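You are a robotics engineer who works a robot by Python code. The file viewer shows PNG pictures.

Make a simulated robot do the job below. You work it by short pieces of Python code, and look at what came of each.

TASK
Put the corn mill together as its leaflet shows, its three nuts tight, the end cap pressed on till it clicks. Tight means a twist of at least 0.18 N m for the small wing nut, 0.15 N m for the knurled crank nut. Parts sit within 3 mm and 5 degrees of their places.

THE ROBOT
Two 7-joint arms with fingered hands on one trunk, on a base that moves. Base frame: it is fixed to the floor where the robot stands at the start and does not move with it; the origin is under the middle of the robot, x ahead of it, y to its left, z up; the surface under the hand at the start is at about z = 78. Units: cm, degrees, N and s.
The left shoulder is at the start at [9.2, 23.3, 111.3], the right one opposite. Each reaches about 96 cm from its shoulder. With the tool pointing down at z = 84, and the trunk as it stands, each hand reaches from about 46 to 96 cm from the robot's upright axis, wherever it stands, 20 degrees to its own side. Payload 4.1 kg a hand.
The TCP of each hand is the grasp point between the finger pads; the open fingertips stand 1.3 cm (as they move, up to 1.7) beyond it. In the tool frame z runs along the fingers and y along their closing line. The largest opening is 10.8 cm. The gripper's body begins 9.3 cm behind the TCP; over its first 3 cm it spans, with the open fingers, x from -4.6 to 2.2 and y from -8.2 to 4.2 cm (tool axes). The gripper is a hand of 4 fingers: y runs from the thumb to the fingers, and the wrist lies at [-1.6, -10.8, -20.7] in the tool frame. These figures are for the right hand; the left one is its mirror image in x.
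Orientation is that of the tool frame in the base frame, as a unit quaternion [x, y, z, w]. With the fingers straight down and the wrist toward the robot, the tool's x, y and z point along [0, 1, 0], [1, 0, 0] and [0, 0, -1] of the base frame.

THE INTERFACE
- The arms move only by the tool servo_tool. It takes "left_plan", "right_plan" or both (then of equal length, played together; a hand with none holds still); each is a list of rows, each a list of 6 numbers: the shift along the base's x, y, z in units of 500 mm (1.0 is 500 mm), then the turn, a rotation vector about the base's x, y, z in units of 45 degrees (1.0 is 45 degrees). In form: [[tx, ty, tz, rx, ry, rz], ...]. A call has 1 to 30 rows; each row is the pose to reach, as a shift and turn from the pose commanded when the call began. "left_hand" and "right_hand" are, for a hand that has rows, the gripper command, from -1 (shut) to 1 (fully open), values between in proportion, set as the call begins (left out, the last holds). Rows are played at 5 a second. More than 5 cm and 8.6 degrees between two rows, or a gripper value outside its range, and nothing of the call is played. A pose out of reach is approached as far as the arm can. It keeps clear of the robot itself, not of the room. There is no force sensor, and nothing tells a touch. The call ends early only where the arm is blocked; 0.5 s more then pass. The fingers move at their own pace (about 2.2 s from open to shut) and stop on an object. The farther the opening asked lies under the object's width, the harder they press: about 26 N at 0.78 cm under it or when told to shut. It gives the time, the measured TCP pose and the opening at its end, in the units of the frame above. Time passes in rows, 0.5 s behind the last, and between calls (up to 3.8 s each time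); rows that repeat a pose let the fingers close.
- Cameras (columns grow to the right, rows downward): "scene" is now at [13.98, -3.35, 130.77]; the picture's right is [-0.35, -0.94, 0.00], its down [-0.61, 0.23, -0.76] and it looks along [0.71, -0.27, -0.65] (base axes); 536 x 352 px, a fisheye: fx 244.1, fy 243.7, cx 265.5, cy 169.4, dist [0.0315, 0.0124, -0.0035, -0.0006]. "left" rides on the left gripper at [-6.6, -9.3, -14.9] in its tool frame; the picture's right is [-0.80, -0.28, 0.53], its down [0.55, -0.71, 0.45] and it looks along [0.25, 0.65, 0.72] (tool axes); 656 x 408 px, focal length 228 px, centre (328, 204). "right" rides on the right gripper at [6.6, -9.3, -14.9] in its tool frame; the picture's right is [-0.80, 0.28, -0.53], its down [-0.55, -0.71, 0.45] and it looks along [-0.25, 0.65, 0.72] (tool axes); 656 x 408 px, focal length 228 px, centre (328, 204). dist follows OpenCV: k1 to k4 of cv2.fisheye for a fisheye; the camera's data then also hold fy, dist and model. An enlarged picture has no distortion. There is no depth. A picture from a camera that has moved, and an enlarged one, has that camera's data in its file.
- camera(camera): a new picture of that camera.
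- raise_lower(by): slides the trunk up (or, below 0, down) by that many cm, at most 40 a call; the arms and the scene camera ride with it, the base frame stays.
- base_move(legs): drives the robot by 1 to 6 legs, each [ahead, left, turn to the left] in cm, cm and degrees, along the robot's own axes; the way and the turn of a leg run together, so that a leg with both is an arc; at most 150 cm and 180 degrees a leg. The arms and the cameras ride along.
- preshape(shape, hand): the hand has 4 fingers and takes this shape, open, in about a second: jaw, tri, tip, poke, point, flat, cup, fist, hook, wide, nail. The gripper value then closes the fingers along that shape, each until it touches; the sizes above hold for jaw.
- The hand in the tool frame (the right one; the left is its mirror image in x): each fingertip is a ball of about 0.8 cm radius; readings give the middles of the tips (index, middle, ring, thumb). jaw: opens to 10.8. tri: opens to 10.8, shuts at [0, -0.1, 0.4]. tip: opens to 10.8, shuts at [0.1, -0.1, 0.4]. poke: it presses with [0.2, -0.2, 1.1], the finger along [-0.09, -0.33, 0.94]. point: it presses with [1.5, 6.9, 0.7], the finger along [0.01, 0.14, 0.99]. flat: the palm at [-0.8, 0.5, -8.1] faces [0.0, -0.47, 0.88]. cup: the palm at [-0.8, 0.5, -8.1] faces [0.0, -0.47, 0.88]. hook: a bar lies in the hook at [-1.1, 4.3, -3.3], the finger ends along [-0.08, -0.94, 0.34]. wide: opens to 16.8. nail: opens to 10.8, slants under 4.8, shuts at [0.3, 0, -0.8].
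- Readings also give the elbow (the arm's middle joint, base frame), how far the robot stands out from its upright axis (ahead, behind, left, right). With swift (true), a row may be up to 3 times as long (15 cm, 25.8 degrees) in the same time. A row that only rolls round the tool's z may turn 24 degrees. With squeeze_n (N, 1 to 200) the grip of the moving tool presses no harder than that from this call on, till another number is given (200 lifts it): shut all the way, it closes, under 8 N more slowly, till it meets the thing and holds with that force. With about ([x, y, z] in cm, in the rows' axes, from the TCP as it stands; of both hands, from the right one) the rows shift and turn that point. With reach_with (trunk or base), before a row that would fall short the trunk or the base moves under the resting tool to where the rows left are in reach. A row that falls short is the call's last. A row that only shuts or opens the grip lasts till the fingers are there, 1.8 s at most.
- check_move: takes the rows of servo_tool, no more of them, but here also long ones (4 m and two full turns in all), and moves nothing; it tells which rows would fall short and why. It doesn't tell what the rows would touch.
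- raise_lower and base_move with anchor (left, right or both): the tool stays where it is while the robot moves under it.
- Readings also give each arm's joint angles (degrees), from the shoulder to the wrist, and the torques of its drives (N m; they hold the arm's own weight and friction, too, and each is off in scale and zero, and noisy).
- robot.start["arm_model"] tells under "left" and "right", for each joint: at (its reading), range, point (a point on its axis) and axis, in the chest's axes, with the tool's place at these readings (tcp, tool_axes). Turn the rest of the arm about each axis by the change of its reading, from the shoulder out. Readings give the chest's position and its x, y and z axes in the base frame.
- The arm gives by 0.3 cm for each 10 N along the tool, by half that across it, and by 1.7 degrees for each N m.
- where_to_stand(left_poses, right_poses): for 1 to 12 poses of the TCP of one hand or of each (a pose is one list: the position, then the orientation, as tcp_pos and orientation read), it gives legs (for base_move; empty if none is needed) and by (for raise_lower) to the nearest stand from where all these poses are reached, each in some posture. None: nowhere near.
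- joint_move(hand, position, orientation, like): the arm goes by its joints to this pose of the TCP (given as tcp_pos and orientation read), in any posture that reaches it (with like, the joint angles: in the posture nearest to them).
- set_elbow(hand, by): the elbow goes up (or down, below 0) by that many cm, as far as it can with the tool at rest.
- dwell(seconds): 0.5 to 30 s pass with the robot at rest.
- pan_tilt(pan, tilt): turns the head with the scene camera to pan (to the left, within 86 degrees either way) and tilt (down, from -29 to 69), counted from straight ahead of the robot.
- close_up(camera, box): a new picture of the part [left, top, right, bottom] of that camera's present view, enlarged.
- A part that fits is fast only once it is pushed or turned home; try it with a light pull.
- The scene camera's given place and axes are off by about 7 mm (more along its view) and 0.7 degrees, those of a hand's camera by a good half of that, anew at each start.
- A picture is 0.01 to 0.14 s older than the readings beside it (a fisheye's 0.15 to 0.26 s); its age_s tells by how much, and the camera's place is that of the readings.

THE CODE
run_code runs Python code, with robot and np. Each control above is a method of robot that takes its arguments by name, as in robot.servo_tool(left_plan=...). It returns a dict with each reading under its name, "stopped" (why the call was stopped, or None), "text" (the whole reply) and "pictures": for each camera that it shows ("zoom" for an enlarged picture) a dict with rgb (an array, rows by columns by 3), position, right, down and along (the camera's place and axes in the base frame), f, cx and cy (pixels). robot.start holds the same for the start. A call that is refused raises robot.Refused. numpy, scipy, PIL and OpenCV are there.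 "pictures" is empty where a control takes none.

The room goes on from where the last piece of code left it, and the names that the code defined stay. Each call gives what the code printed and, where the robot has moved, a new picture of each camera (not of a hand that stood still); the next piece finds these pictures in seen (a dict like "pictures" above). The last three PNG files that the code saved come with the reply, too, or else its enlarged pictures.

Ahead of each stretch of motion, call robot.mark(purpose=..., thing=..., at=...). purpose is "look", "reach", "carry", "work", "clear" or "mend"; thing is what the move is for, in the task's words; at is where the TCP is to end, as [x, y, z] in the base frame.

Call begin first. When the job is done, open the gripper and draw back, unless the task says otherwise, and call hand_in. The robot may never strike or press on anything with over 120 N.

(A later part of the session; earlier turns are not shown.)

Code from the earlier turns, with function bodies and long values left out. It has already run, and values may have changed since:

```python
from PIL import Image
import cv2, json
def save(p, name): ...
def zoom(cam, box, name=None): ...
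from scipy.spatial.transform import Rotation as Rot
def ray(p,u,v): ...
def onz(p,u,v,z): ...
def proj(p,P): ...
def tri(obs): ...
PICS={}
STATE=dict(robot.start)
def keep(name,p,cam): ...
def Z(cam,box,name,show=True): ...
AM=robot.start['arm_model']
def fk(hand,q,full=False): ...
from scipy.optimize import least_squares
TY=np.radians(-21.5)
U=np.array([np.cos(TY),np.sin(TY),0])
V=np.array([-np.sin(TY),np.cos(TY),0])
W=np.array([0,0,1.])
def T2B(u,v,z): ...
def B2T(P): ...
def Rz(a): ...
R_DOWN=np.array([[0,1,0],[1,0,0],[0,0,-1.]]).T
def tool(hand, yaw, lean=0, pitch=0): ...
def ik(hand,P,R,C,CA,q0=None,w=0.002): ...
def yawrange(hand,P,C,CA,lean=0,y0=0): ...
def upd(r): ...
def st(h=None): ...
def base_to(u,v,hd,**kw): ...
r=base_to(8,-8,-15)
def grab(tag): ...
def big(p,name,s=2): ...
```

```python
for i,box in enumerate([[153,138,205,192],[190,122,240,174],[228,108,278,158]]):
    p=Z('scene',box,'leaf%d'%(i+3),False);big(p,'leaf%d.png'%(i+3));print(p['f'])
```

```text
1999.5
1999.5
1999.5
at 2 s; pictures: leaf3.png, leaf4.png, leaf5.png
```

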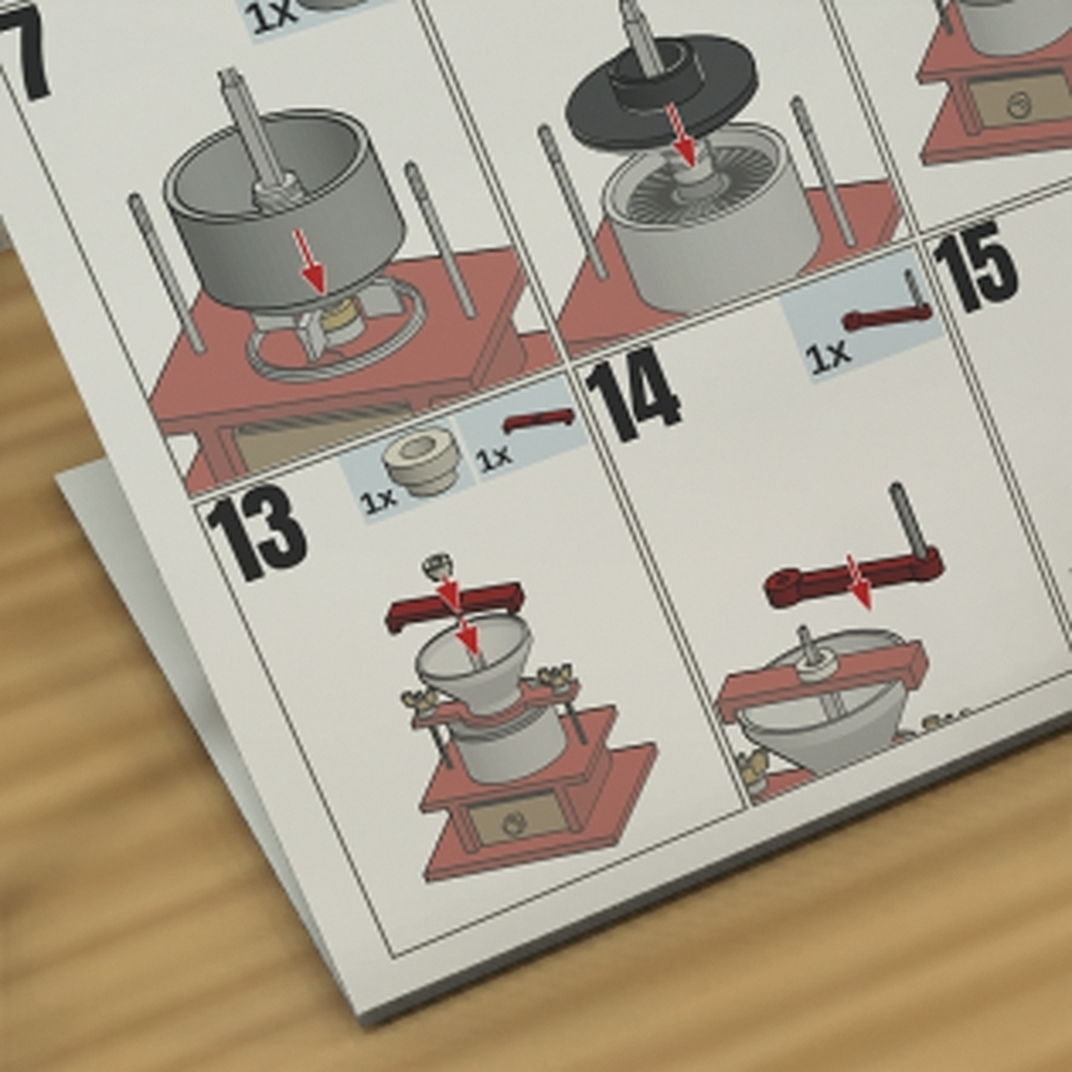

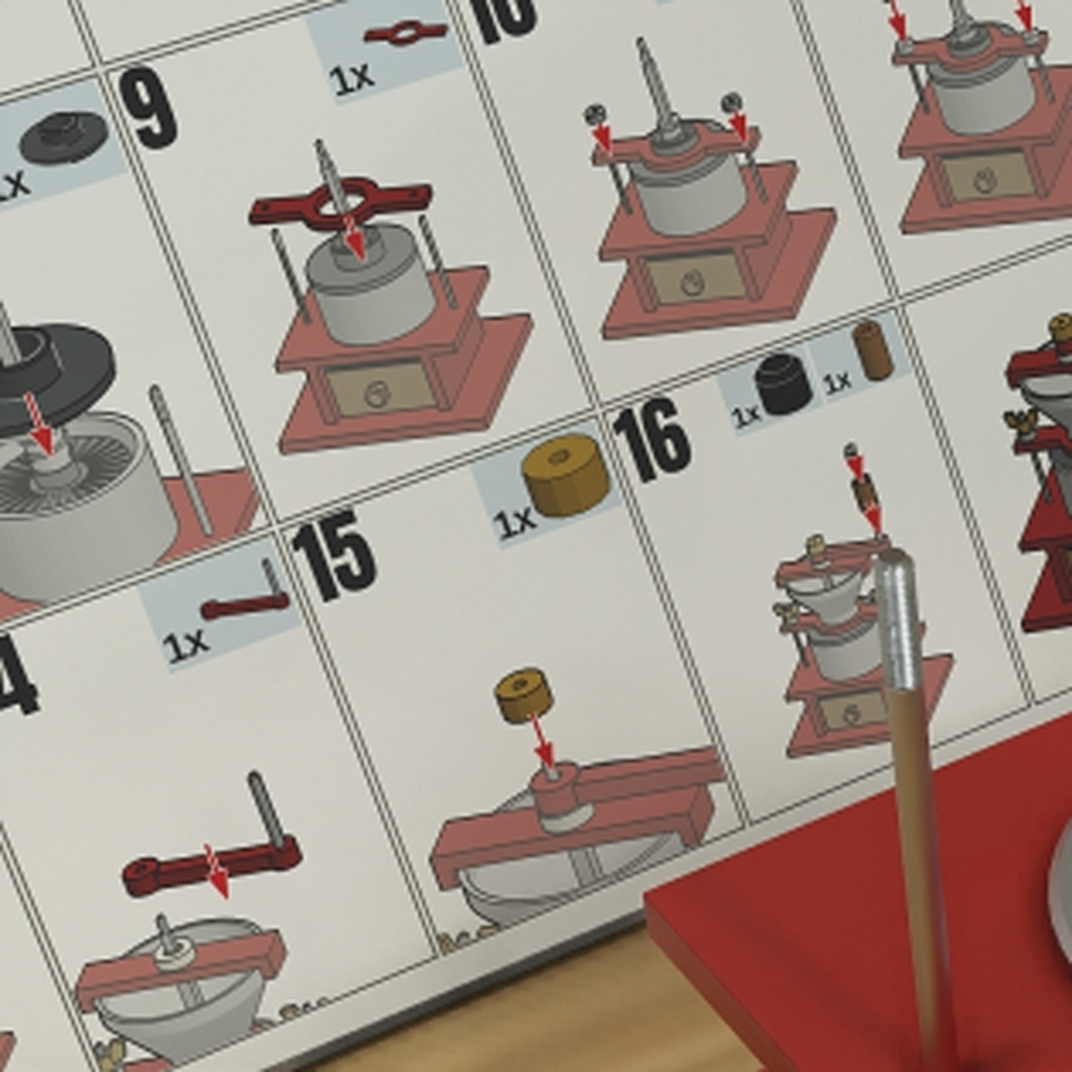

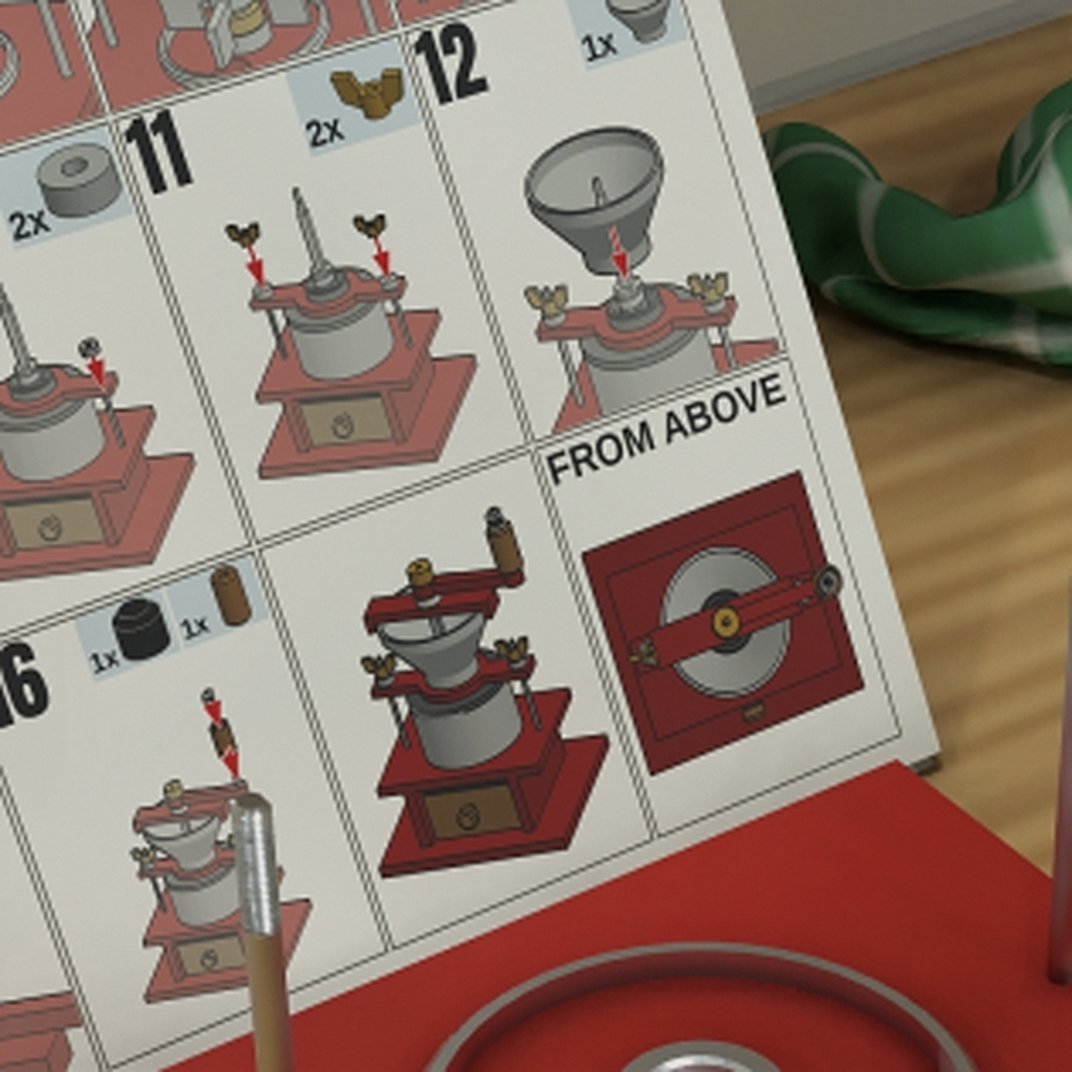

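```python
def Zat(cam,Pt,rad,name,show=True,s=1,ref=None):
    # zoom on a ball round a table-frame point
    p=ref if ref is not None else robot.camera(camera=cam)['pictures'][cam]
    P=T2B(*Pt);c=proj(p,P)[0];d=np.linalg.norm(P-p['position'])
    e=np.abs(proj(p,[P+rad*np.array(p['right']),P+rad*np.array(p['down'])])-c).max()
    e=max(e,rad*p['f']/d,8);H,Wd=p['rgb'].shape[:2]
    box=[max(0,c[0]-e),max(0,c[1]-e),min(Wd,c[0]+e),min(H,c[1]+e)]
    q=Z(cam,box,name,False)
    if show: big(q,name+'.png',s)
    return q
p=Z('scene',[212,122,316,228],'s1_mill',False);big(p,'s1_mill.png');print(p['f'])
p=Z('right',[115,65,315,240],'r1_mill',False);big(p,'r1_mill.png');print(p['f'])
p=Z('left',[445,30,656,280],'l1_mill',False);big(p,'l1_mill.png');print(p['f'])
```

```text
1197.0
531.3
371.9
at 2 s; pictures: s1_mill.png, r1_mill.png, l1_mill.png
```

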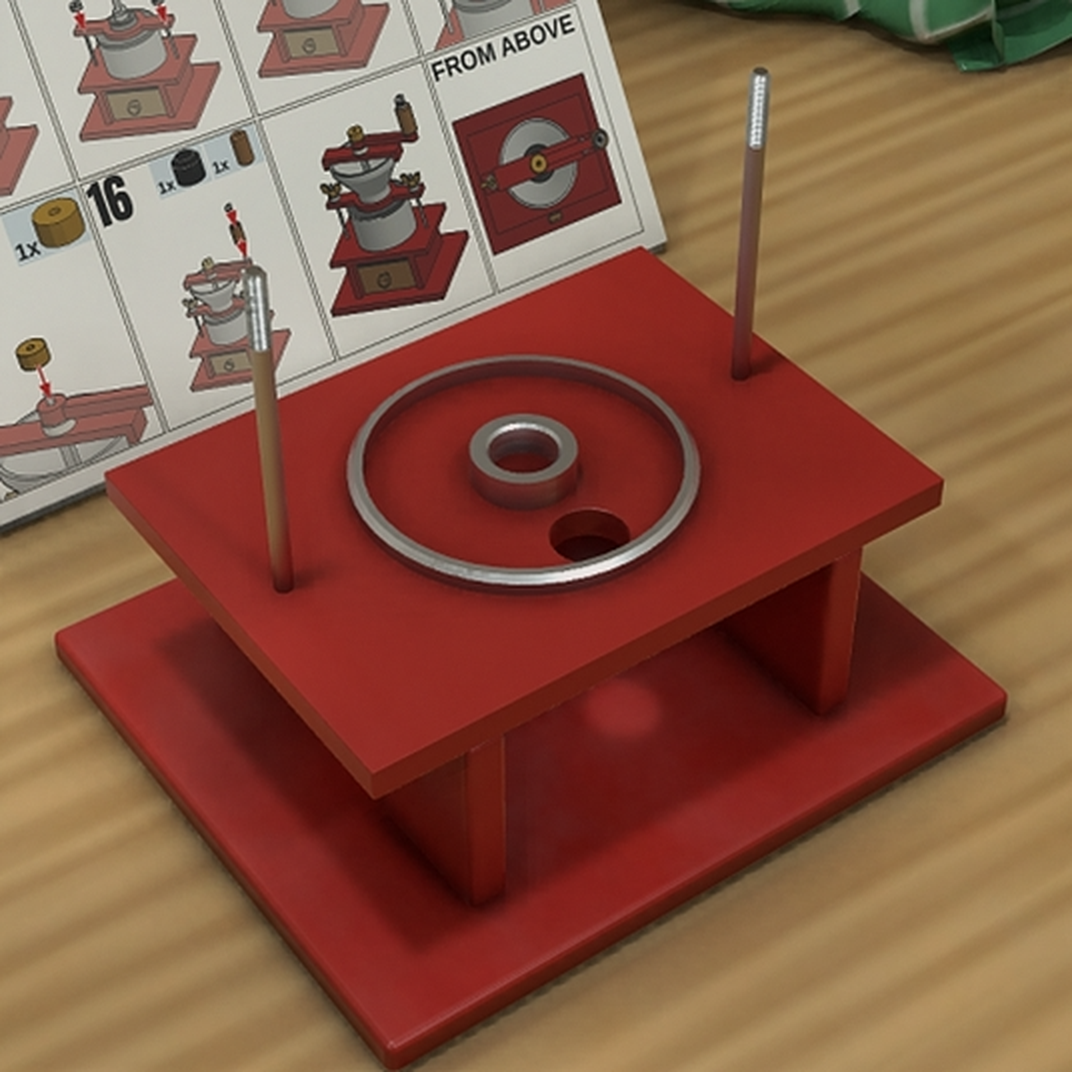

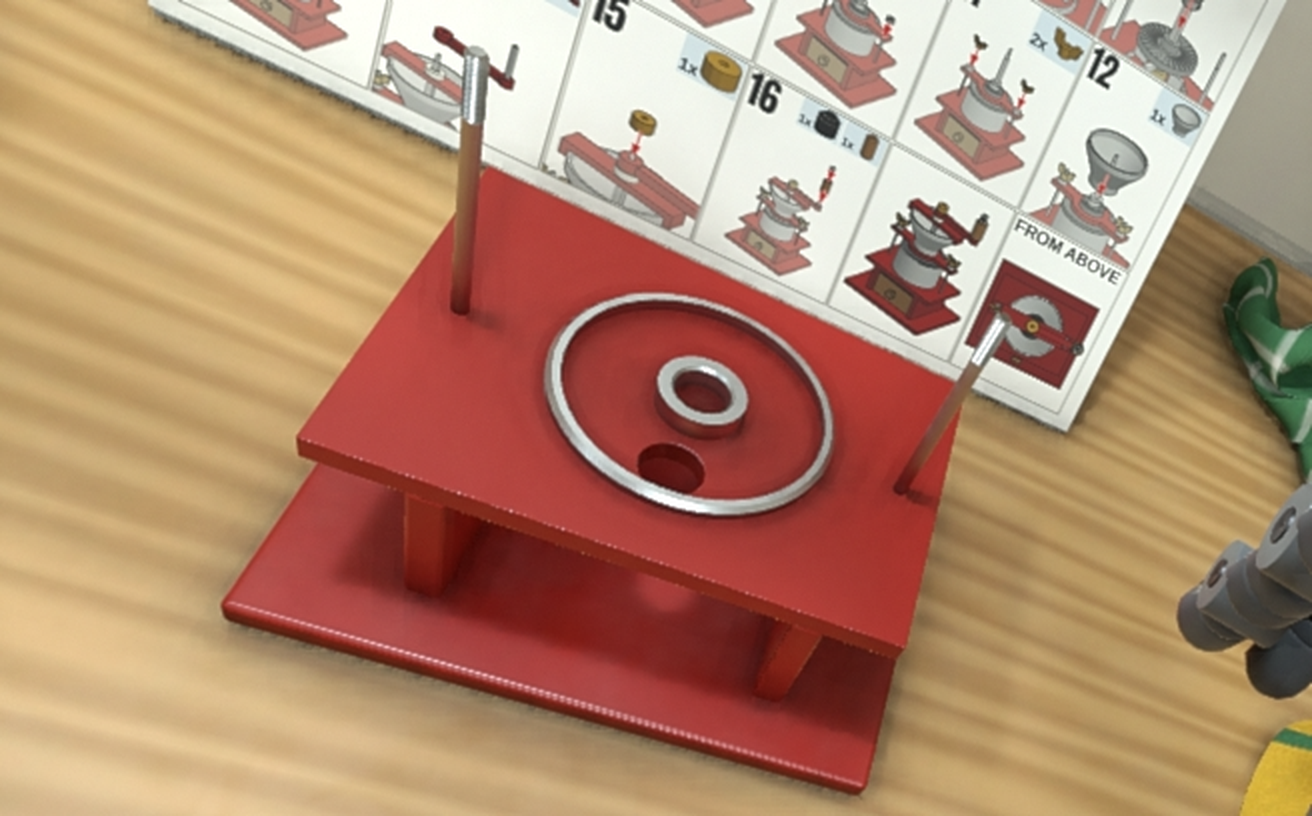

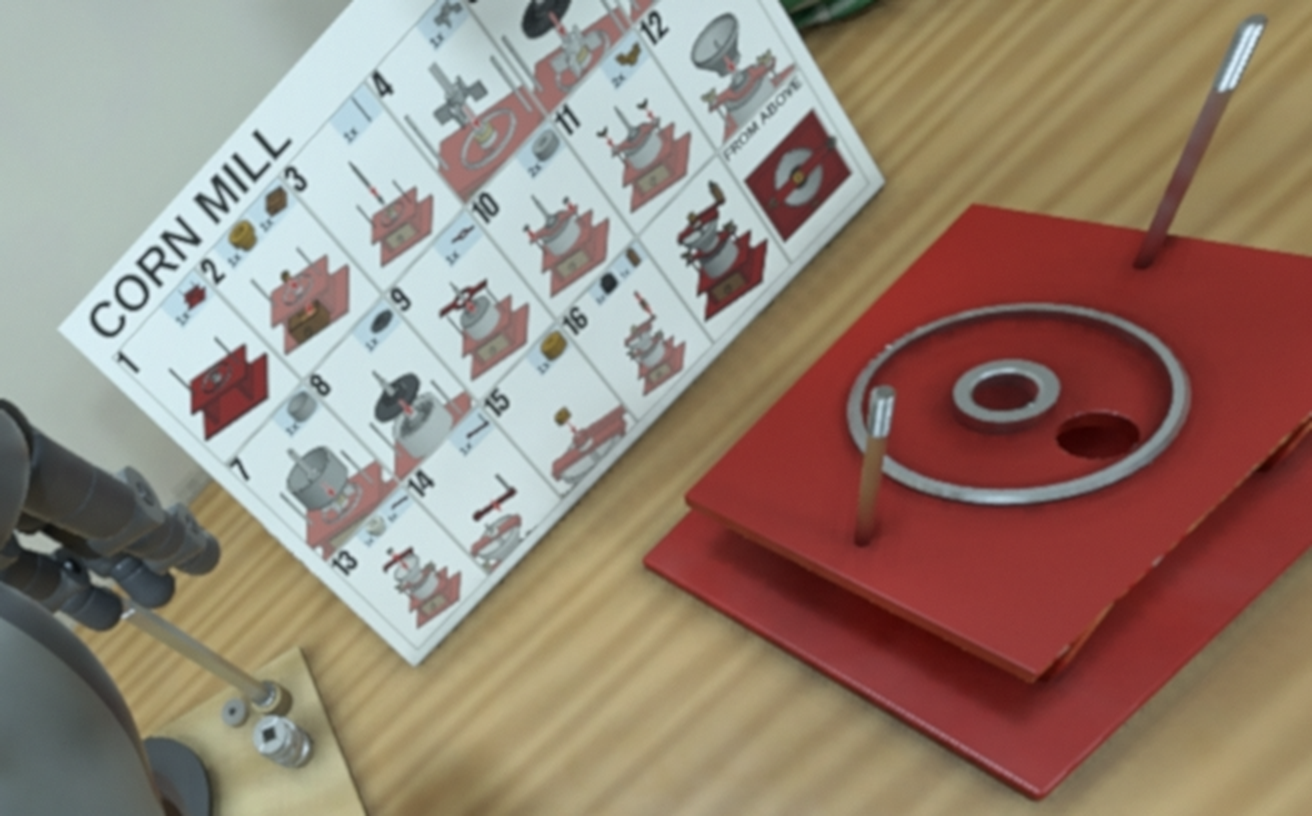

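```python
p=Z('scene',[28,215,105,285],'s1_b1',False);big(p,'s1_b1.png');print(p['f'])
p=Z('scene',[85,150,160,270],'s1_b2',False);big(p,'s1_b2.png');print(p['f'])
p=Z('left',[215,290,410,408],'l1_b1',False);big(p,'l1_b1.png');print(p['f'])
p=Z('left',[290,205,370,280],'l1_sp',False);p=Z('right',[0,0,110,70],'r1_sp',False)
```

```text
707.8
859.8
766.6
at 2 s; pictures: s1_b1.png, s1_b2.png, l1_b1.png
```

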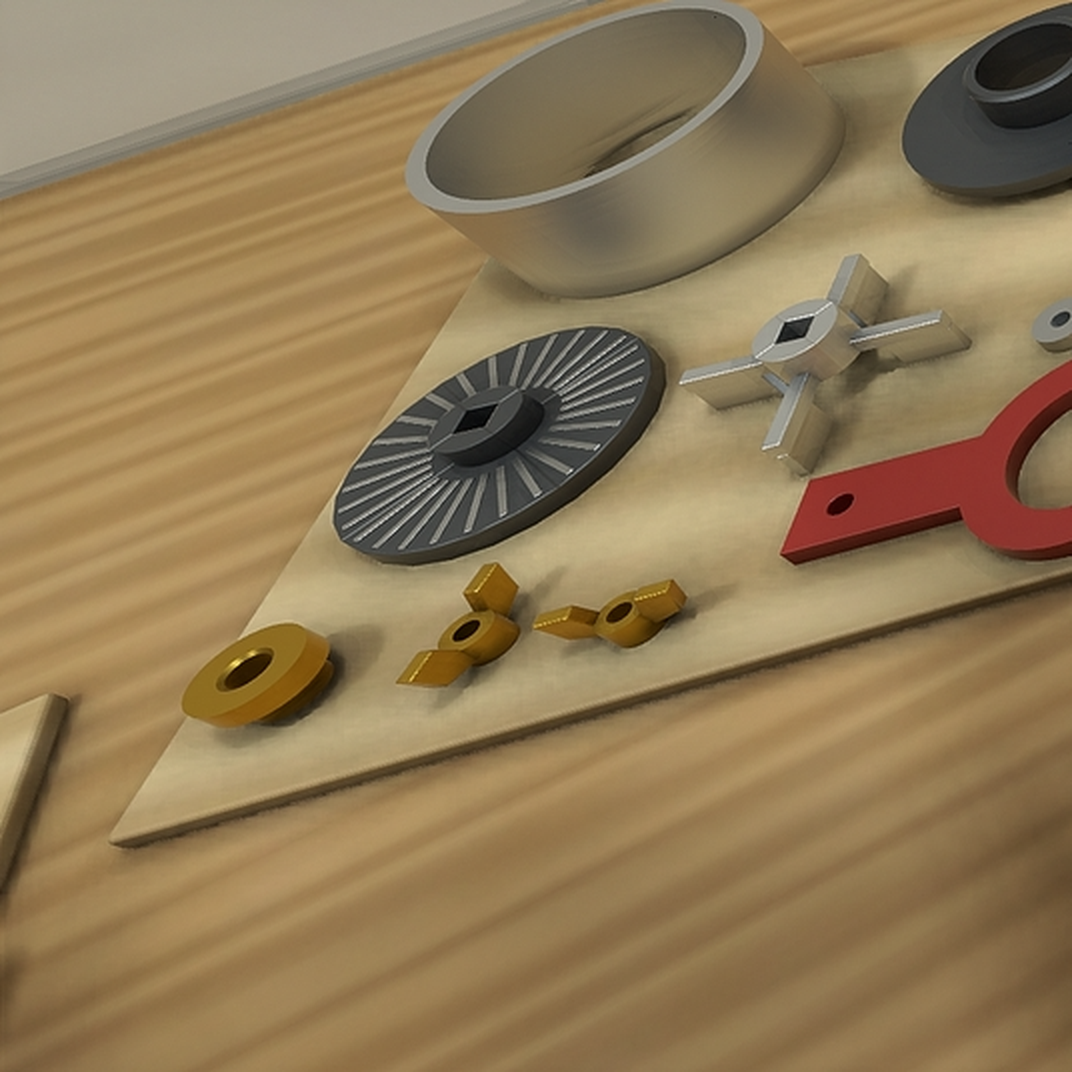

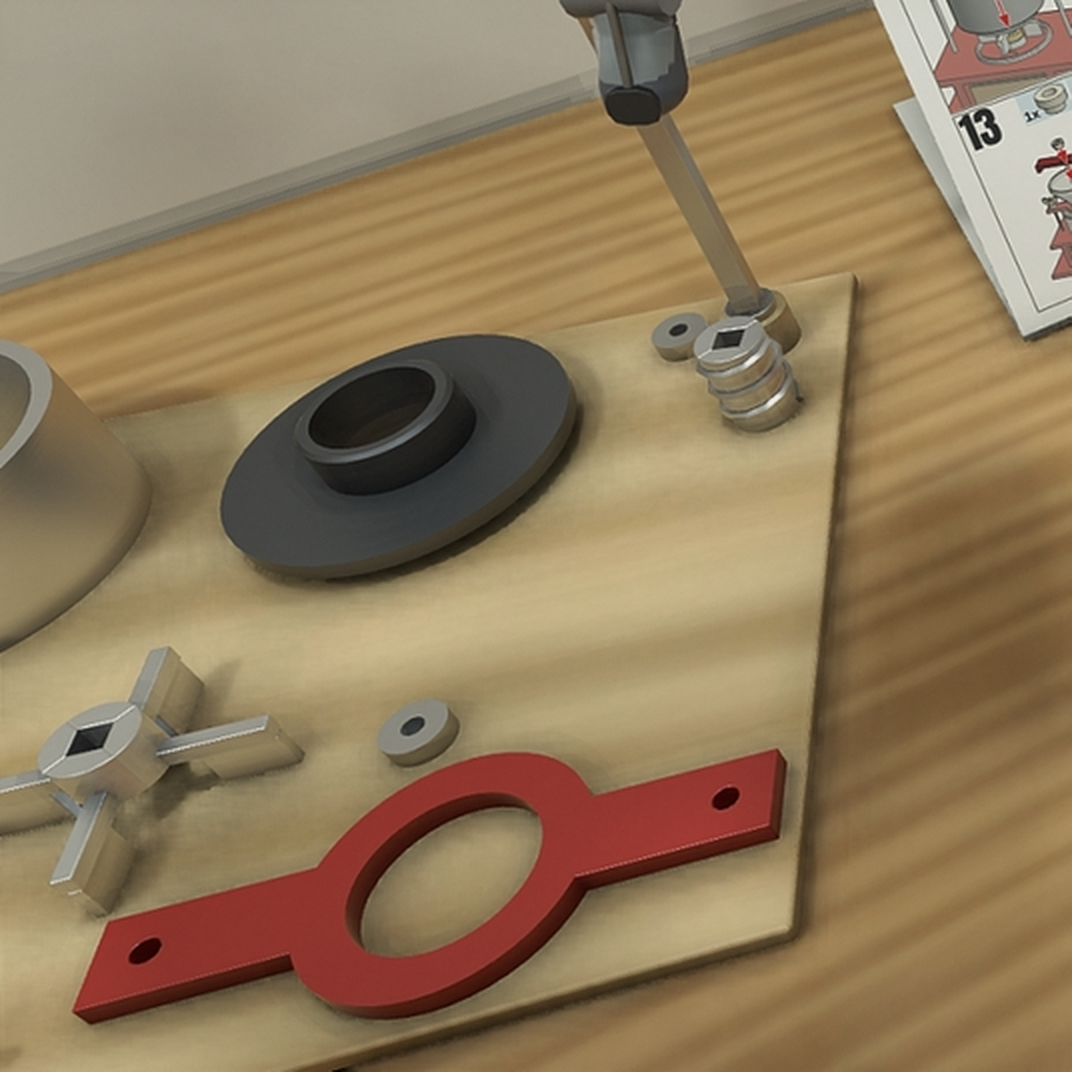

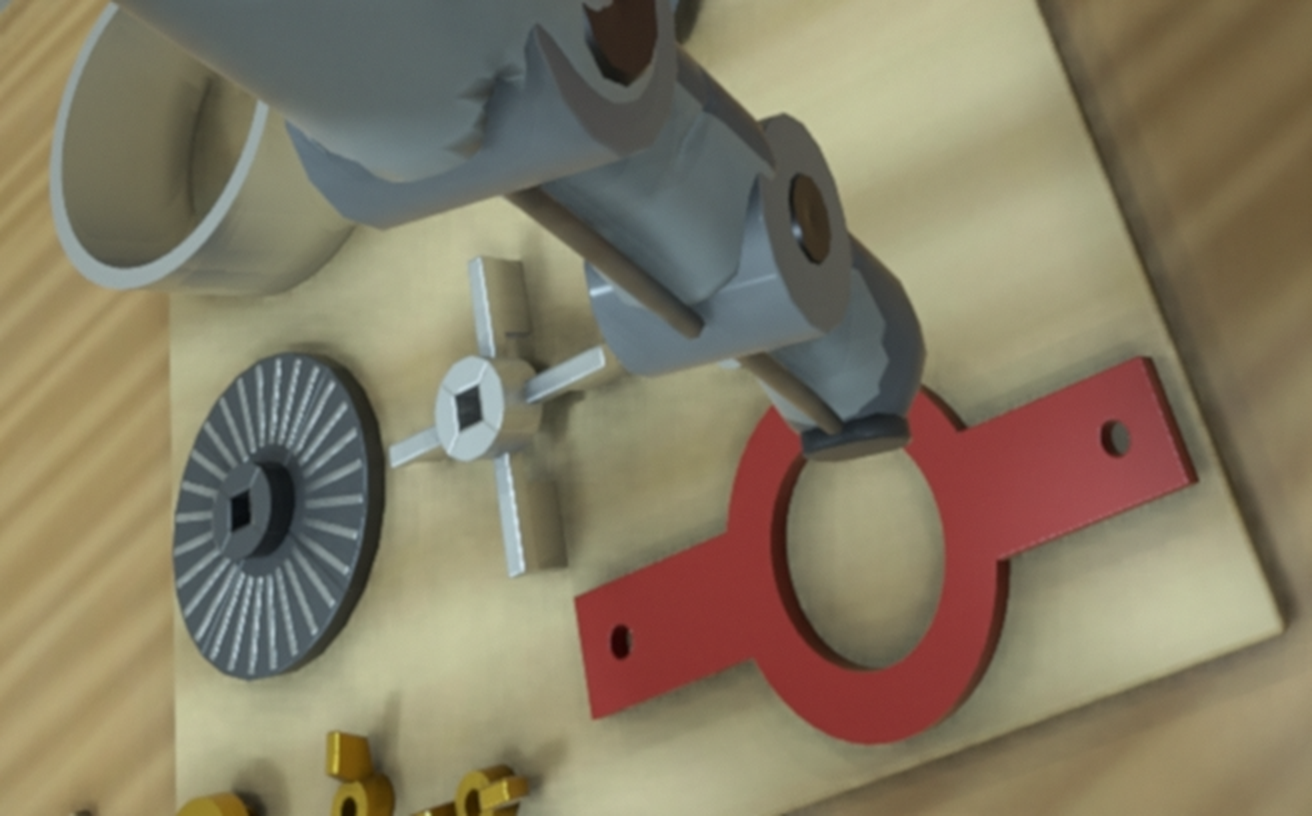

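```python
def mosaic(names,fn,s=1,cols=2):
    ims=[Image.fromarray(PICS[n]['rgb']) if isinstance(n,str) else n for n in names]
    ims=[im.resize((im.width*s,im.height*s),Image.LANCZOS) for im in ims]
    w=max(i.width for i in ims);h=max(i.height for i in ims);rows=(len(ims)+cols-1)//cols
    M=Image.new('RGB',(w*min(cols,len(ims)),h*rows))
    for k,im in enumerate(ims): M.paste(im,((k%cols)*w,(k//cols)*h))
    M.save(fn)
big(PICS['s0_b4'],'a.png');big(PICS['r0_b1'],'b.png');mosaic(['l1_sp','r1_sp','r0_sp'],'c.png')
```

```text
at 2 s; pictures: a.png, b.png, c.png
```

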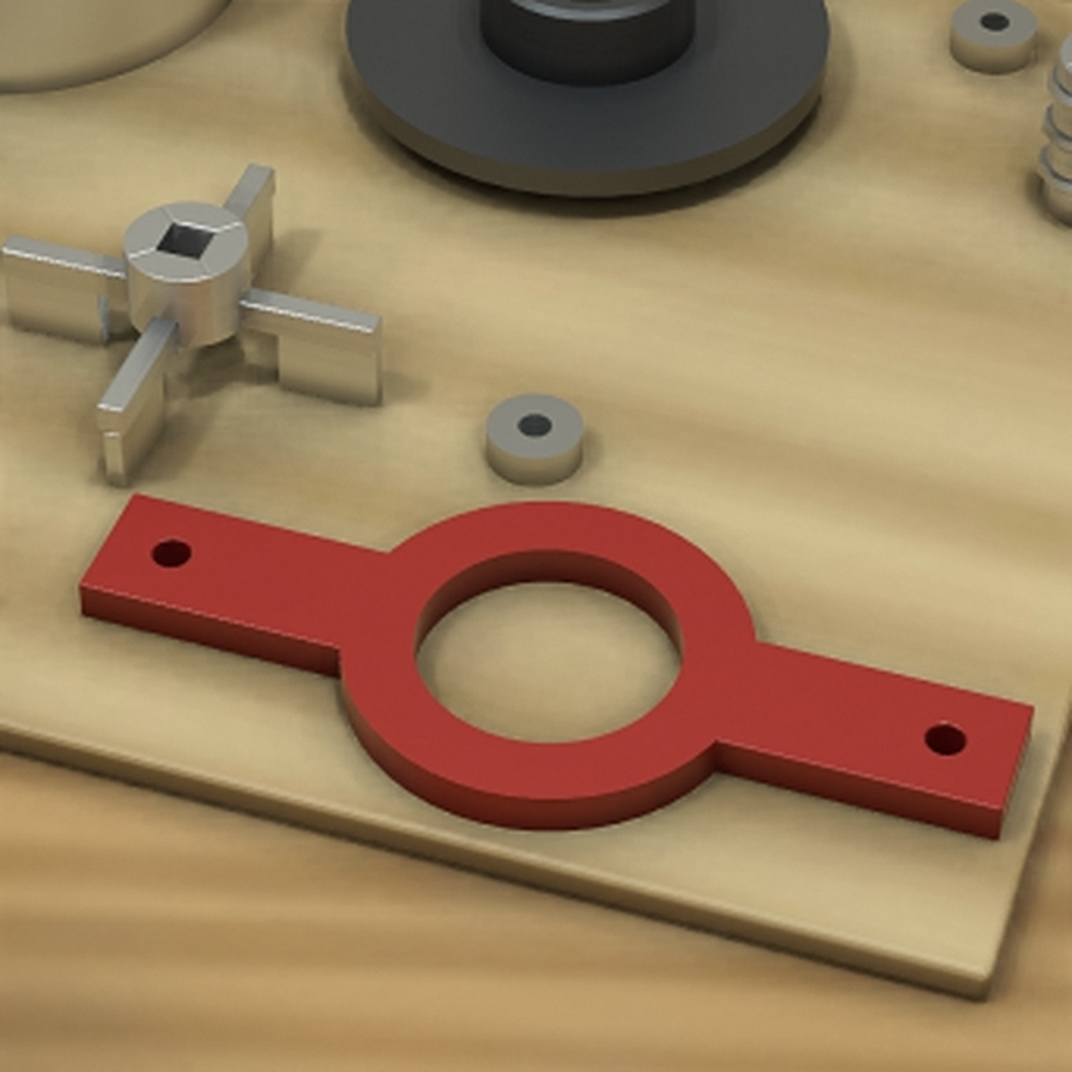

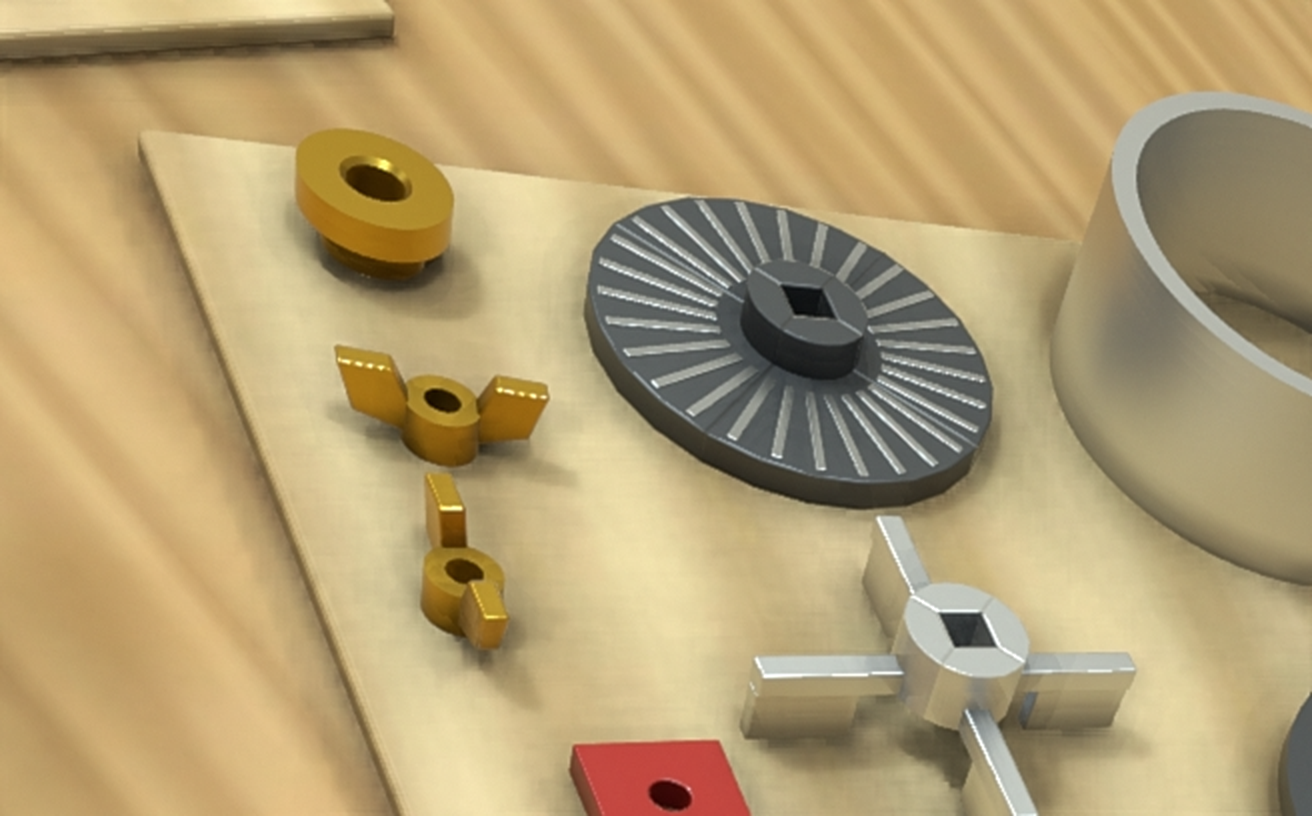

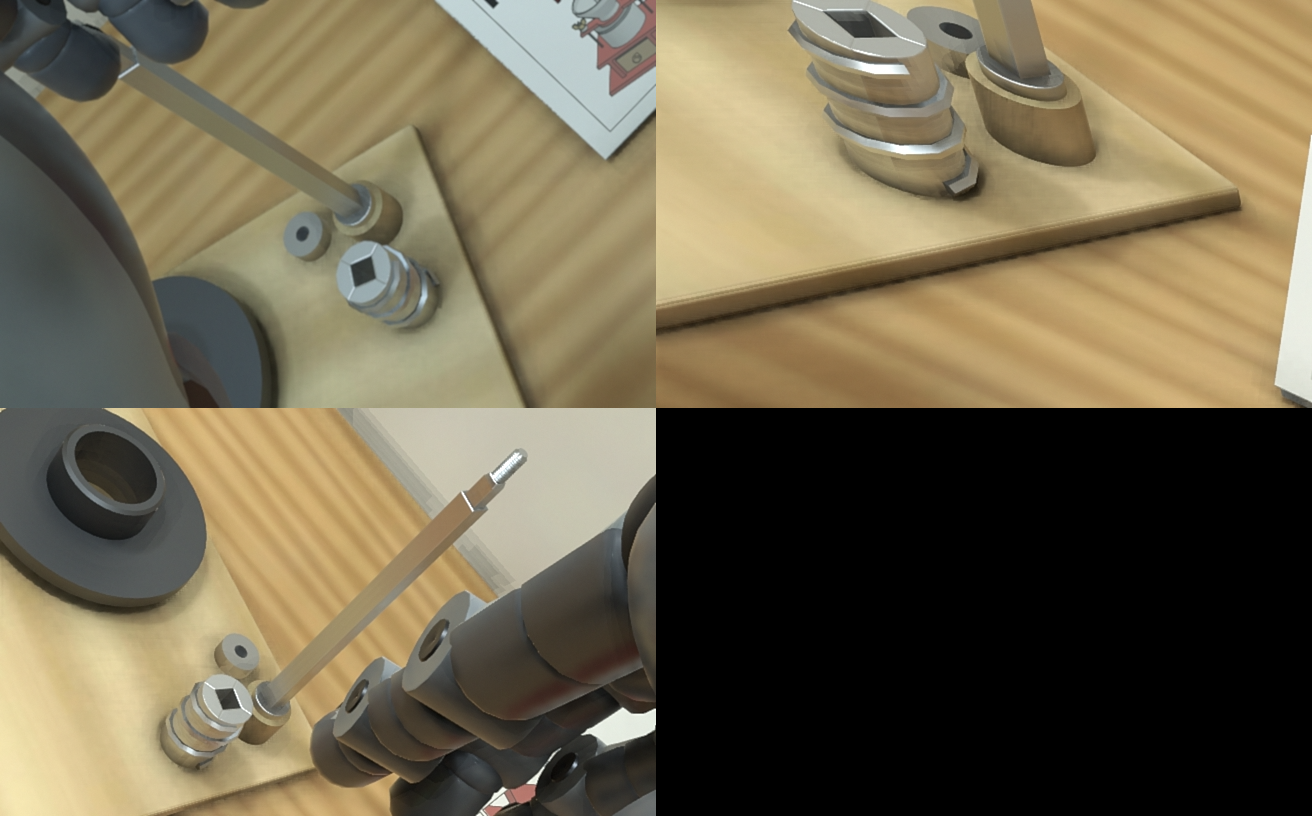

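```python
OBS=[]
def ob(pic,s=1,**pts):
    for k,(u,v) in pts.items(): OBS.append((pic,k,u/s,v/s))
ob('s1_mill',2,dBL=(106,472),dBR=(641,247),dFR=(943,479),dFL=(372,774),seat=(523,447),stL=(255,269),stR=(760,71),lfBR=(665,243),lfN=(539,163))
ob('r1_mill',2,dBL=(487,167),dBR=(962,383),dFR=(906,646),dFL=(298,436),seat=(702,390),stL=(476,50),stR=(1005,314),lfBR=(1067,430),lfN=(1031,327))
ob('l1_mill',2,dBL=(686,498),dBR=(973,204),dFL=(1036,672),seat=(1006,388),stL=(882,390),stR=(1255,20),lfBL=(416,664),lfBR=(885,181),lfN=(798,177))
ob('s0_mill',1,dBL=(76,163),dBR=(333,162),dFR=(483,309),dFL=(167,305),seat=(270,215),stL=(215,99),stR=(478,103),lfN=(287,118))
ob('r0_mill',1,dFL=(204,290),dBR=(596,296),seat=(443,295),stL=(503,154),lfBR=(594,243),lfN=(609,160))
ob('s1_b1',2,bush=(247,667),wnA=(467,630),wnB=(621,611),lburr=(476,419),sweep=(794,329),clL=(840,504))
ob('s1_b2',2,sweep=(90,740),clL=(145,950),clR=(725,798),sp1=(413,726),sp2=(679,330),auger=(729,340),lfBL=(1025,337))
ob('r0_b1',2,bush=(375,179),wnA=(442,400),wnB=(463,570),lburr=(807,301),sweep=(967,629),clL=(670,795))
ob('s0_b1',1,bush=(115,243),wnA=(244,295),wnB=(344,337),lburr=(276,130),sweep=(516,169))
ob('l0_b1',1,bush=(78,314),wnA=(225,325),wnB=(360,343),lburr=(166,144),sweep=(477,98),clL=(554,287))
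ob('l1_b1',2,lburr=(240,512),sweep=(468,407),clL=(622,641),clR=(1116,438))
ob('s0_b4',2,sweep=(186,240),clL=(171,553),clR=(945,739),sp1=(534,425),sp2=(994,21))
ob('r0a',1,clR=(254,338));ob('r0_b2',1,sp1=(198,366),sptip=(641,278));ob('l0b',1,sp1=(501,229))
ob('s0_b3',1,sp2=(352,394),auger=(411,411),sptip=(465,48))
ob('l0_sp',1,sp2=(378,271),auger=(540,257));ob('l1_sp',1,sp2=(303,234),auger=(363,270),lfBL=(607,158))
ob('r1_sp',1,sp2=(299,31),auger=(204,24),lfBL=(619,386));ob('r0_sp',1,sp2=(240,243),auger=(228,290),sptip=(523,44))
CAL={c:np.zeros(6) for c in('scene','left','right')}
VIEWCOR={}
def vkey(p): return (p['cam'],)+tuple(np.round(np.r_[p['position'],p['along']],3))
def corr(p,c=None,dv=None):
    if isinstance(p,str): p=PICS[p]
    c=CAL[p['cam']] if c is None else c
    dv=VIEWCOR.get(vkey(p),np.zeros(6)) if dv is None else dv
    c=c+dv
    R=np.array([p['right'],p['down'],p['along']]).T
    uu,_,vv=np.linalg.svd(R);R=uu@vv
    R2=R@Rot.from_rotvec(np.radians(c[3:])).as_matrix()
    q=dict(p);q['position']=np.array(p['position'])+R@c[:3];q['right'],q['down'],q['along']=R2.T
    return q
PT={}
def BA(verbose=True,sv=(0.07,0.08)):
    global CAL,VIEWCOR,PT
    names=sorted({o[1] for o in OBS});names=[n for n in names if len({vkey(PICS[o[0]]) for o in OBS if o[1]==n})>1]
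    obs=[o for o in OBS if o[1] in names]
    views=sorted({vkey(PICS[o[0]]) for o in obs});cams=['scene','left','right']
    X0=[tri([(corr(o[0]),o[2],o[3]) for o in obs if o[1]==n])[0] for n in names]
    x0=np.r_[np.concatenate([CAL[c] for c in cams]),np.zeros(6*len(views)),np.ravel(X0)]
    pics=sorted({o[0] for o in obs});nv=6*len(views)
    grp={pc:[i for i,o in enumerate(obs) if o[0]==pc] for pc in pics}
    idx=np.array([names.index(o[1]) for o in obs]);uv=np.array([o[2:4] for o in obs])
    sig=np.r_[[.5,.5,.8,.5,.5,.5],[.3]*3,[.3]*3,[.3]*3,[.3]*3]
    def res(x):
        X=x[18+nv:].reshape(-1,3);r=np.zeros((len(obs),2))
        for pc in pics:
            p=PICS[pc];ci=cams.index(p['cam']);vi=views.index(vkey(p))
            q=corr(p,x[6*ci:6*ci+6],x[18+6*vi:24+6*vi]);g=grp[pc]
            r[g]=proj(q,X[idx[g]])-uv[g]
        return np.r_[r.ravel()/1.0,x[:18]/sig,x[18:18+nv]/np.tile([sv[0]]*3+[sv[1]]*3,len(views))]
    s=least_squares(res,x0,loss='soft_l1',f_scale=2.0);x=s.x
    for i,c in enumerate(cams): CAL[c]=x[6*i:6*i+6]
    VIEWCOR={v:x[18+6*i:24+6*i] for i,v in enumerate(views)}
    PT.update({n:B2T(x[18+nv+3*i:21+nv+3*i]) for i,n in enumerate(names)})
    r=res(x)[:2*len(obs)].reshape(-1,2);cov=np.linalg.inv(s.jac.T@s.jac);sd=np.sqrt(np.diag(cov))
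    print('rms px',np.sqrt((r**2).mean()).round(2),'worst',[(obs[i][0],obs[i][1],r[i].round(1)) for i in np.argsort(-np.linalg.norm(r,axis=1))[:4]])
    for i,c in enumerate(cams): print(c,CAL[c],'+-',sd[6*i:6*i+6])
    if verbose:
        for v in views: print(v[:4],VIEWCOR[v])
        for i,n in enumerate(names): print(n,PT[n],sd[18+nv+3*i:21+nv+3*i])
BA()
```

```text
rms px 0.91 worst [('s0_mill', 'dBR', array([9.4, 1. ])), ('s0_mill', 'lfN', array([-1.8,  2.1])), ('s1_mill', 'dBL', array([-0.7,  2.4])), ('s0_mill', 'dBL', array([ 2.1, -0.9]))]
scene [-0.07 -0.    0.94 -0.48 -0.52 -0.87] +- [0.16 0.22 0.19 0.13 0.16 0.14]
left [ 0.41 -0.19 -0.37 -0.1   0.3   0.04] +- [0.24 0.21 0.26 0.17 0.17 0.14]
right [-0.06 -0.37  0.24  0.05  0.08 -0.04] +- [0.19 0.21 0.24 0.16 0.15 0.14]
('left', np.float64(43.75), np.float64(-36.59), np.float64(122.25)) [ 0.04 -0.03 -0.02  0.01  0.03  0.02]
('left', np.float64(47.17), np.float64(1.5), np.float64(122.11)) [-0.02  0.02 -0.   -0.01 -0.01 -0.02]
('right', np.float64(15.64), np.float64(-54.98), np.float64(120.31)) [-0.02 -0.01 -0.01  0.02 -0.06  0.  ]
('right', np.float64(35.5), np.float64(-29.63), np.float64(120.18)) [ 0.01 -0.01  0.02 -0.02  0.07 -0.01]
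('scene', np.float64(13.98), np.float64(-3.35), np.float64(130.77)) [-0.01 -0.03 -0.01 -0.02 -0.04 -0.03]
('scene', np.float64(14.05), np.float64(-21.03), np.float64(130.77)) [0.   0.03 0.01 0.01 0.02 0.01]
auger [79.49 -8.96 82.8 ] [0.42 0.26 0.32]
bush [69.93 25.29 80.69] [0.43 0.27 0.34]
clL [66.56 10.3  79.69] [0.38 0.23 0.33]
clR [62.09 -4.59 79.79] [0.34 0.21 0.33]
dBL [ 70.09 -33.48  86.33] [0.35 0.28 0.32]
dBR [ 70.39 -52.15  86.62] [0.34 0.36 0.33]
dFL [ 56.28 -33.85  86.43] [0.28 0.24 0.31]
dFR [ 56.6  -52.71  86.57] [0.29 0.33 0.34]
lburr [76.74 20.59 80.84] [0.45 0.27 0.34]
lfBL [ 78.04 -18.44  78.56] [0.4  0.27 0.34]
lfBR [ 79.15 -60.16  78.6 ] [0.4  0.45 0.38]
lfN [ 81.18 -55.78  82.49] [0.4  0.42 0.36]
seat [ 63.39 -43.07  87.53] [0.31 0.29 0.31]
sp1 [70.61  3.3  79.65] [0.39 0.24 0.34]
sp2 [85.06 -7.   79.61] [0.45 0.28 0.34]
sptip [83.23 -9.78 98.22] [0.46 0.28 0.29]
stL [ 63.28 -35.34  96.77] [0.3  0.26 0.28]
stR [ 63.6  -50.85  96.78] [0.31 0.32 0.29]
sweep [73.27 10.57 82.09] [0.41 0.25 0.32]
wnA [68.17 20.24 79.93] [0.41 0.26 0.34]
wnB [66.07 16.18 79.95] [0.39 0.24 0.34]
at 2 s; pictures: none, as the robot has not moved
```

```python
from scipy.ndimage import map_coordinates, gaussian_filter
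OBS=[o for o in OBS if not(o[0]=='s0_mill' and o[1]=='dBR')];BA(False)
MT=np.array([U,V,W])
def pj(p,PTs): return proj(p,np.atleast_2d(PTs)@MT)
def camT(p): return B2T(p['position'])
def circ(c,r,a0=0,a1=360,n=48,R=None):
    a=np.radians(np.linspace(a0,a1,n));P=np.stack([r*np.cos(a),r*np.sin(a),0*a],1)
    return np.array(c,float)+(P if R is None else P@R.T)
def azi(cam,c): return np.degrees(np.arctan2(cam[1]-c[1],cam[0]-c[0]))
def front(cam,c,r,half=80,n=24,R=None): a=azi(cam,c);return circ(c,r,a-half,a+half,n,R)
def back(cam,c,r,half=80,n=24,R=None): a=azi(cam,c)+180;return circ(c,r,a-half,a+half,n,R)
def seg(a,b,n=14,m=0.08): t=np.linspace(m,1-m,n)[:,None];return np.array(a,float)*(1-t)+np.array(b,float)*t
def sides(cam,a,b,r,n=12):
    a=np.array(a,float);b=np.array(b,float);d=np.cross(b-a,a-cam);d/=np.linalg.norm(d)
    return [seg(a+r*d,b+r*d,n),seg(a-r*d,b-r*d,n)]
def draw(pic,curves,s=2,col=(0,255,0),crop=None):
    p=corr(pic);im=np.array(Image.fromarray(p['rgb']).resize((p['rgb'].shape[1]*s,p['rgb'].shape[0]*s),Image.BICUBIC));allp=[]
    for c in curves:
        q=pj(p,c)*s;allp.append(q)
        for x,y in q:
            if abs(x)<1e4 and abs(y)<1e4: cv2.circle(im,(int(x),int(y)),1,col,-1)
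    im=Image.fromarray(im)
    if crop:
        a=np.vstack(allp);lo=np.maximum(a.min(0)-crop,0);hi=np.minimum(a.max(0)+crop,im.size)
        if (hi>lo).all(): im=im.crop((int(lo[0]),int(lo[1]),int(hi[0]),int(hi[1])))
    return im
def fit(model,par,pics,free,ws=(6,4,2.5,2),out=None,s=2,crop=30,prior=None,quiet=False,thr=2.0):
    par=dict(par);ps=[corr(n) for n in pics];ims=[gaussian_filter(p['rgb'].astype(float),(0.8,0.8,0)) for p in ps]
    for w in ws:
        data=[]
        for p,im in zip(ps,ims):
            cs=model(par,camT(p));Q=[pj(p,c) for c in cs]
            N=np.vstack([np.gradient(q,axis=0) for q in Q]);Q=np.vstack(Q);N=np.stack([-N[:,1],N[:,0]],1);N/=np.linalg.norm(N,axis=1)[:,None]+1e-9
            t=np.arange(-w-.5,w+.51,.25);S=Q[:,None]+t[None,:,None]*N[:,None]
            pr=np.stack([map_coordinates(im[...,k],[S[...,1]-.5,S[...,0]-.5],order=1,mode='nearest') for k in range(3)],-1)
            g=np.linalg.norm(pr[:,4:]-pr[:,:-4],axis=-1);tt=t[2:-2]
            k=(g*np.exp(-.5*(tt/(1.5*w))**2)).argmax(1);gm=g[np.arange(len(k)),k]
            ok=(gm>thr)&(k>0)&(k<len(tt)-1)&(Q[:,0]>2)&(Q[:,1]>2)&(Q[:,0]<im.shape[1]-2)&(Q[:,1]<im.shape[0]-2)
            data.append((Q+tt[k][:,None]*N,N,ok*np.minimum(1,gm/12)))
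        def res(x):
            pp=dict(par);pp.update(zip(free,x))
            r=[((pj(p,np.vstack(model(pp,camT(p))))-E)*N).sum(1)*ok for p,(E,N,ok) in zip(ps,data)]
            r.append((x-x0)*0.05)
            if prior: r.append(np.array([(pp[k]-m)/sd for k,(m,sd) in prior.items()]))
            return np.concatenate(r)
        x0=np.array([par[k] for k in free],float);so=least_squares(res,x0,loss='soft_l1',f_scale=.5,max_nfev=20);par.update(zip(free,map(float,so.x)))
    r=res(so.x)
    if not quiet: print({k:round(par[k],2) for k in free},'med px',np.median(abs(r[r!=0])).round(2))
    if out: mosaic([draw(n,model(par,camT(p)),s,crop=crop) for n,p in zip(pics,ps)],out,cols=2 if len(pics)<5 else 3)
    return par
def onT(pic,u,v,z,s=1): return B2T(onz(corr(pic),u/s,v/s,z))
def triT(*obs,s=1):
    X,e=tri([(corr(n),u/s,v/s) for n,u,v in obs]);return B2T(X),e
def m_bush(p,cam):
    c=np.array([p['u'],p['v'],p['z']])
    return [circ(c,p['R']),front(cam,c-[0,0,p['h']],p['R']),front(cam,c-[0,0,p['H']],p['r'],60)]
bush=fit(m_bush,dict(u=69.93,v=25.29,z=80.69,R=1.3,h=0.8,H=1.9,r=0.85),['s1_b1','r0_b1','s0_b1','l0_b1'],['u','v','z','R','h','H','r'],out='a.png',s=3)
def m_seat(p,cam):
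    c=np.array([p['u'],p['v'],p['z']]);c2=np.array([p['u'],p['v'],p['z2']])
    return [circ(c,p['R']),circ(c,p['r']),back(cam,c2,p['R2'],90),front(cam,c2,p['r2'],80)]
seat=fit(m_seat,dict(u=63.39,v=-43.07,z=87.53,R=1.4,r=0.95,z2=87,R2=4.6,r2=4.2),['s1_mill','r1_mill','l1_mill','r0_mill'],['u','v','z','R','r','z2','R2','r2'],out='b.png',s=2)
```

```text
rms px 0.6 worst [('s0_mill', 'dBL', array([ 2.4, -0.9])), ('s0_mill', 'lfN', array([-1.2,  2.2])), ('s1_mill', 'dBL', array([-0.8,  2.4])), ('s0_mill', 'dFL', array([ 1.9, -0.5]))]
scene [-0.04  0.01  0.94 -0.46 -0.55 -0.87] +- [0.16 0.22 0.19 0.13 0.16 0.14]
left [ 0.4  -0.2  -0.36 -0.09  0.28  0.04] +- [0.24 0.21 0.26 0.17 0.17 0.14]
right [-0.07 -0.38  0.24  0.05  0.11 -0.03] +- [0.19 0.21 0.24 0.16 0.15 0.14]
{'u': 69.95, 'v': 25.35, 'z': 80.61, 'R': 1.39, 'h': 0.88, 'H': 2.47, 'r': 0.62} med px 0.28
{'u': 63.4, 'v': -43.13, 'z': 87.43, 'R': 1.51, 'r': 0.97, 'z2': 87.1, 'R2': 4.45, 'r2': 4.47} med px 0.27
at 2 s; pictures: a.png, b.png
```

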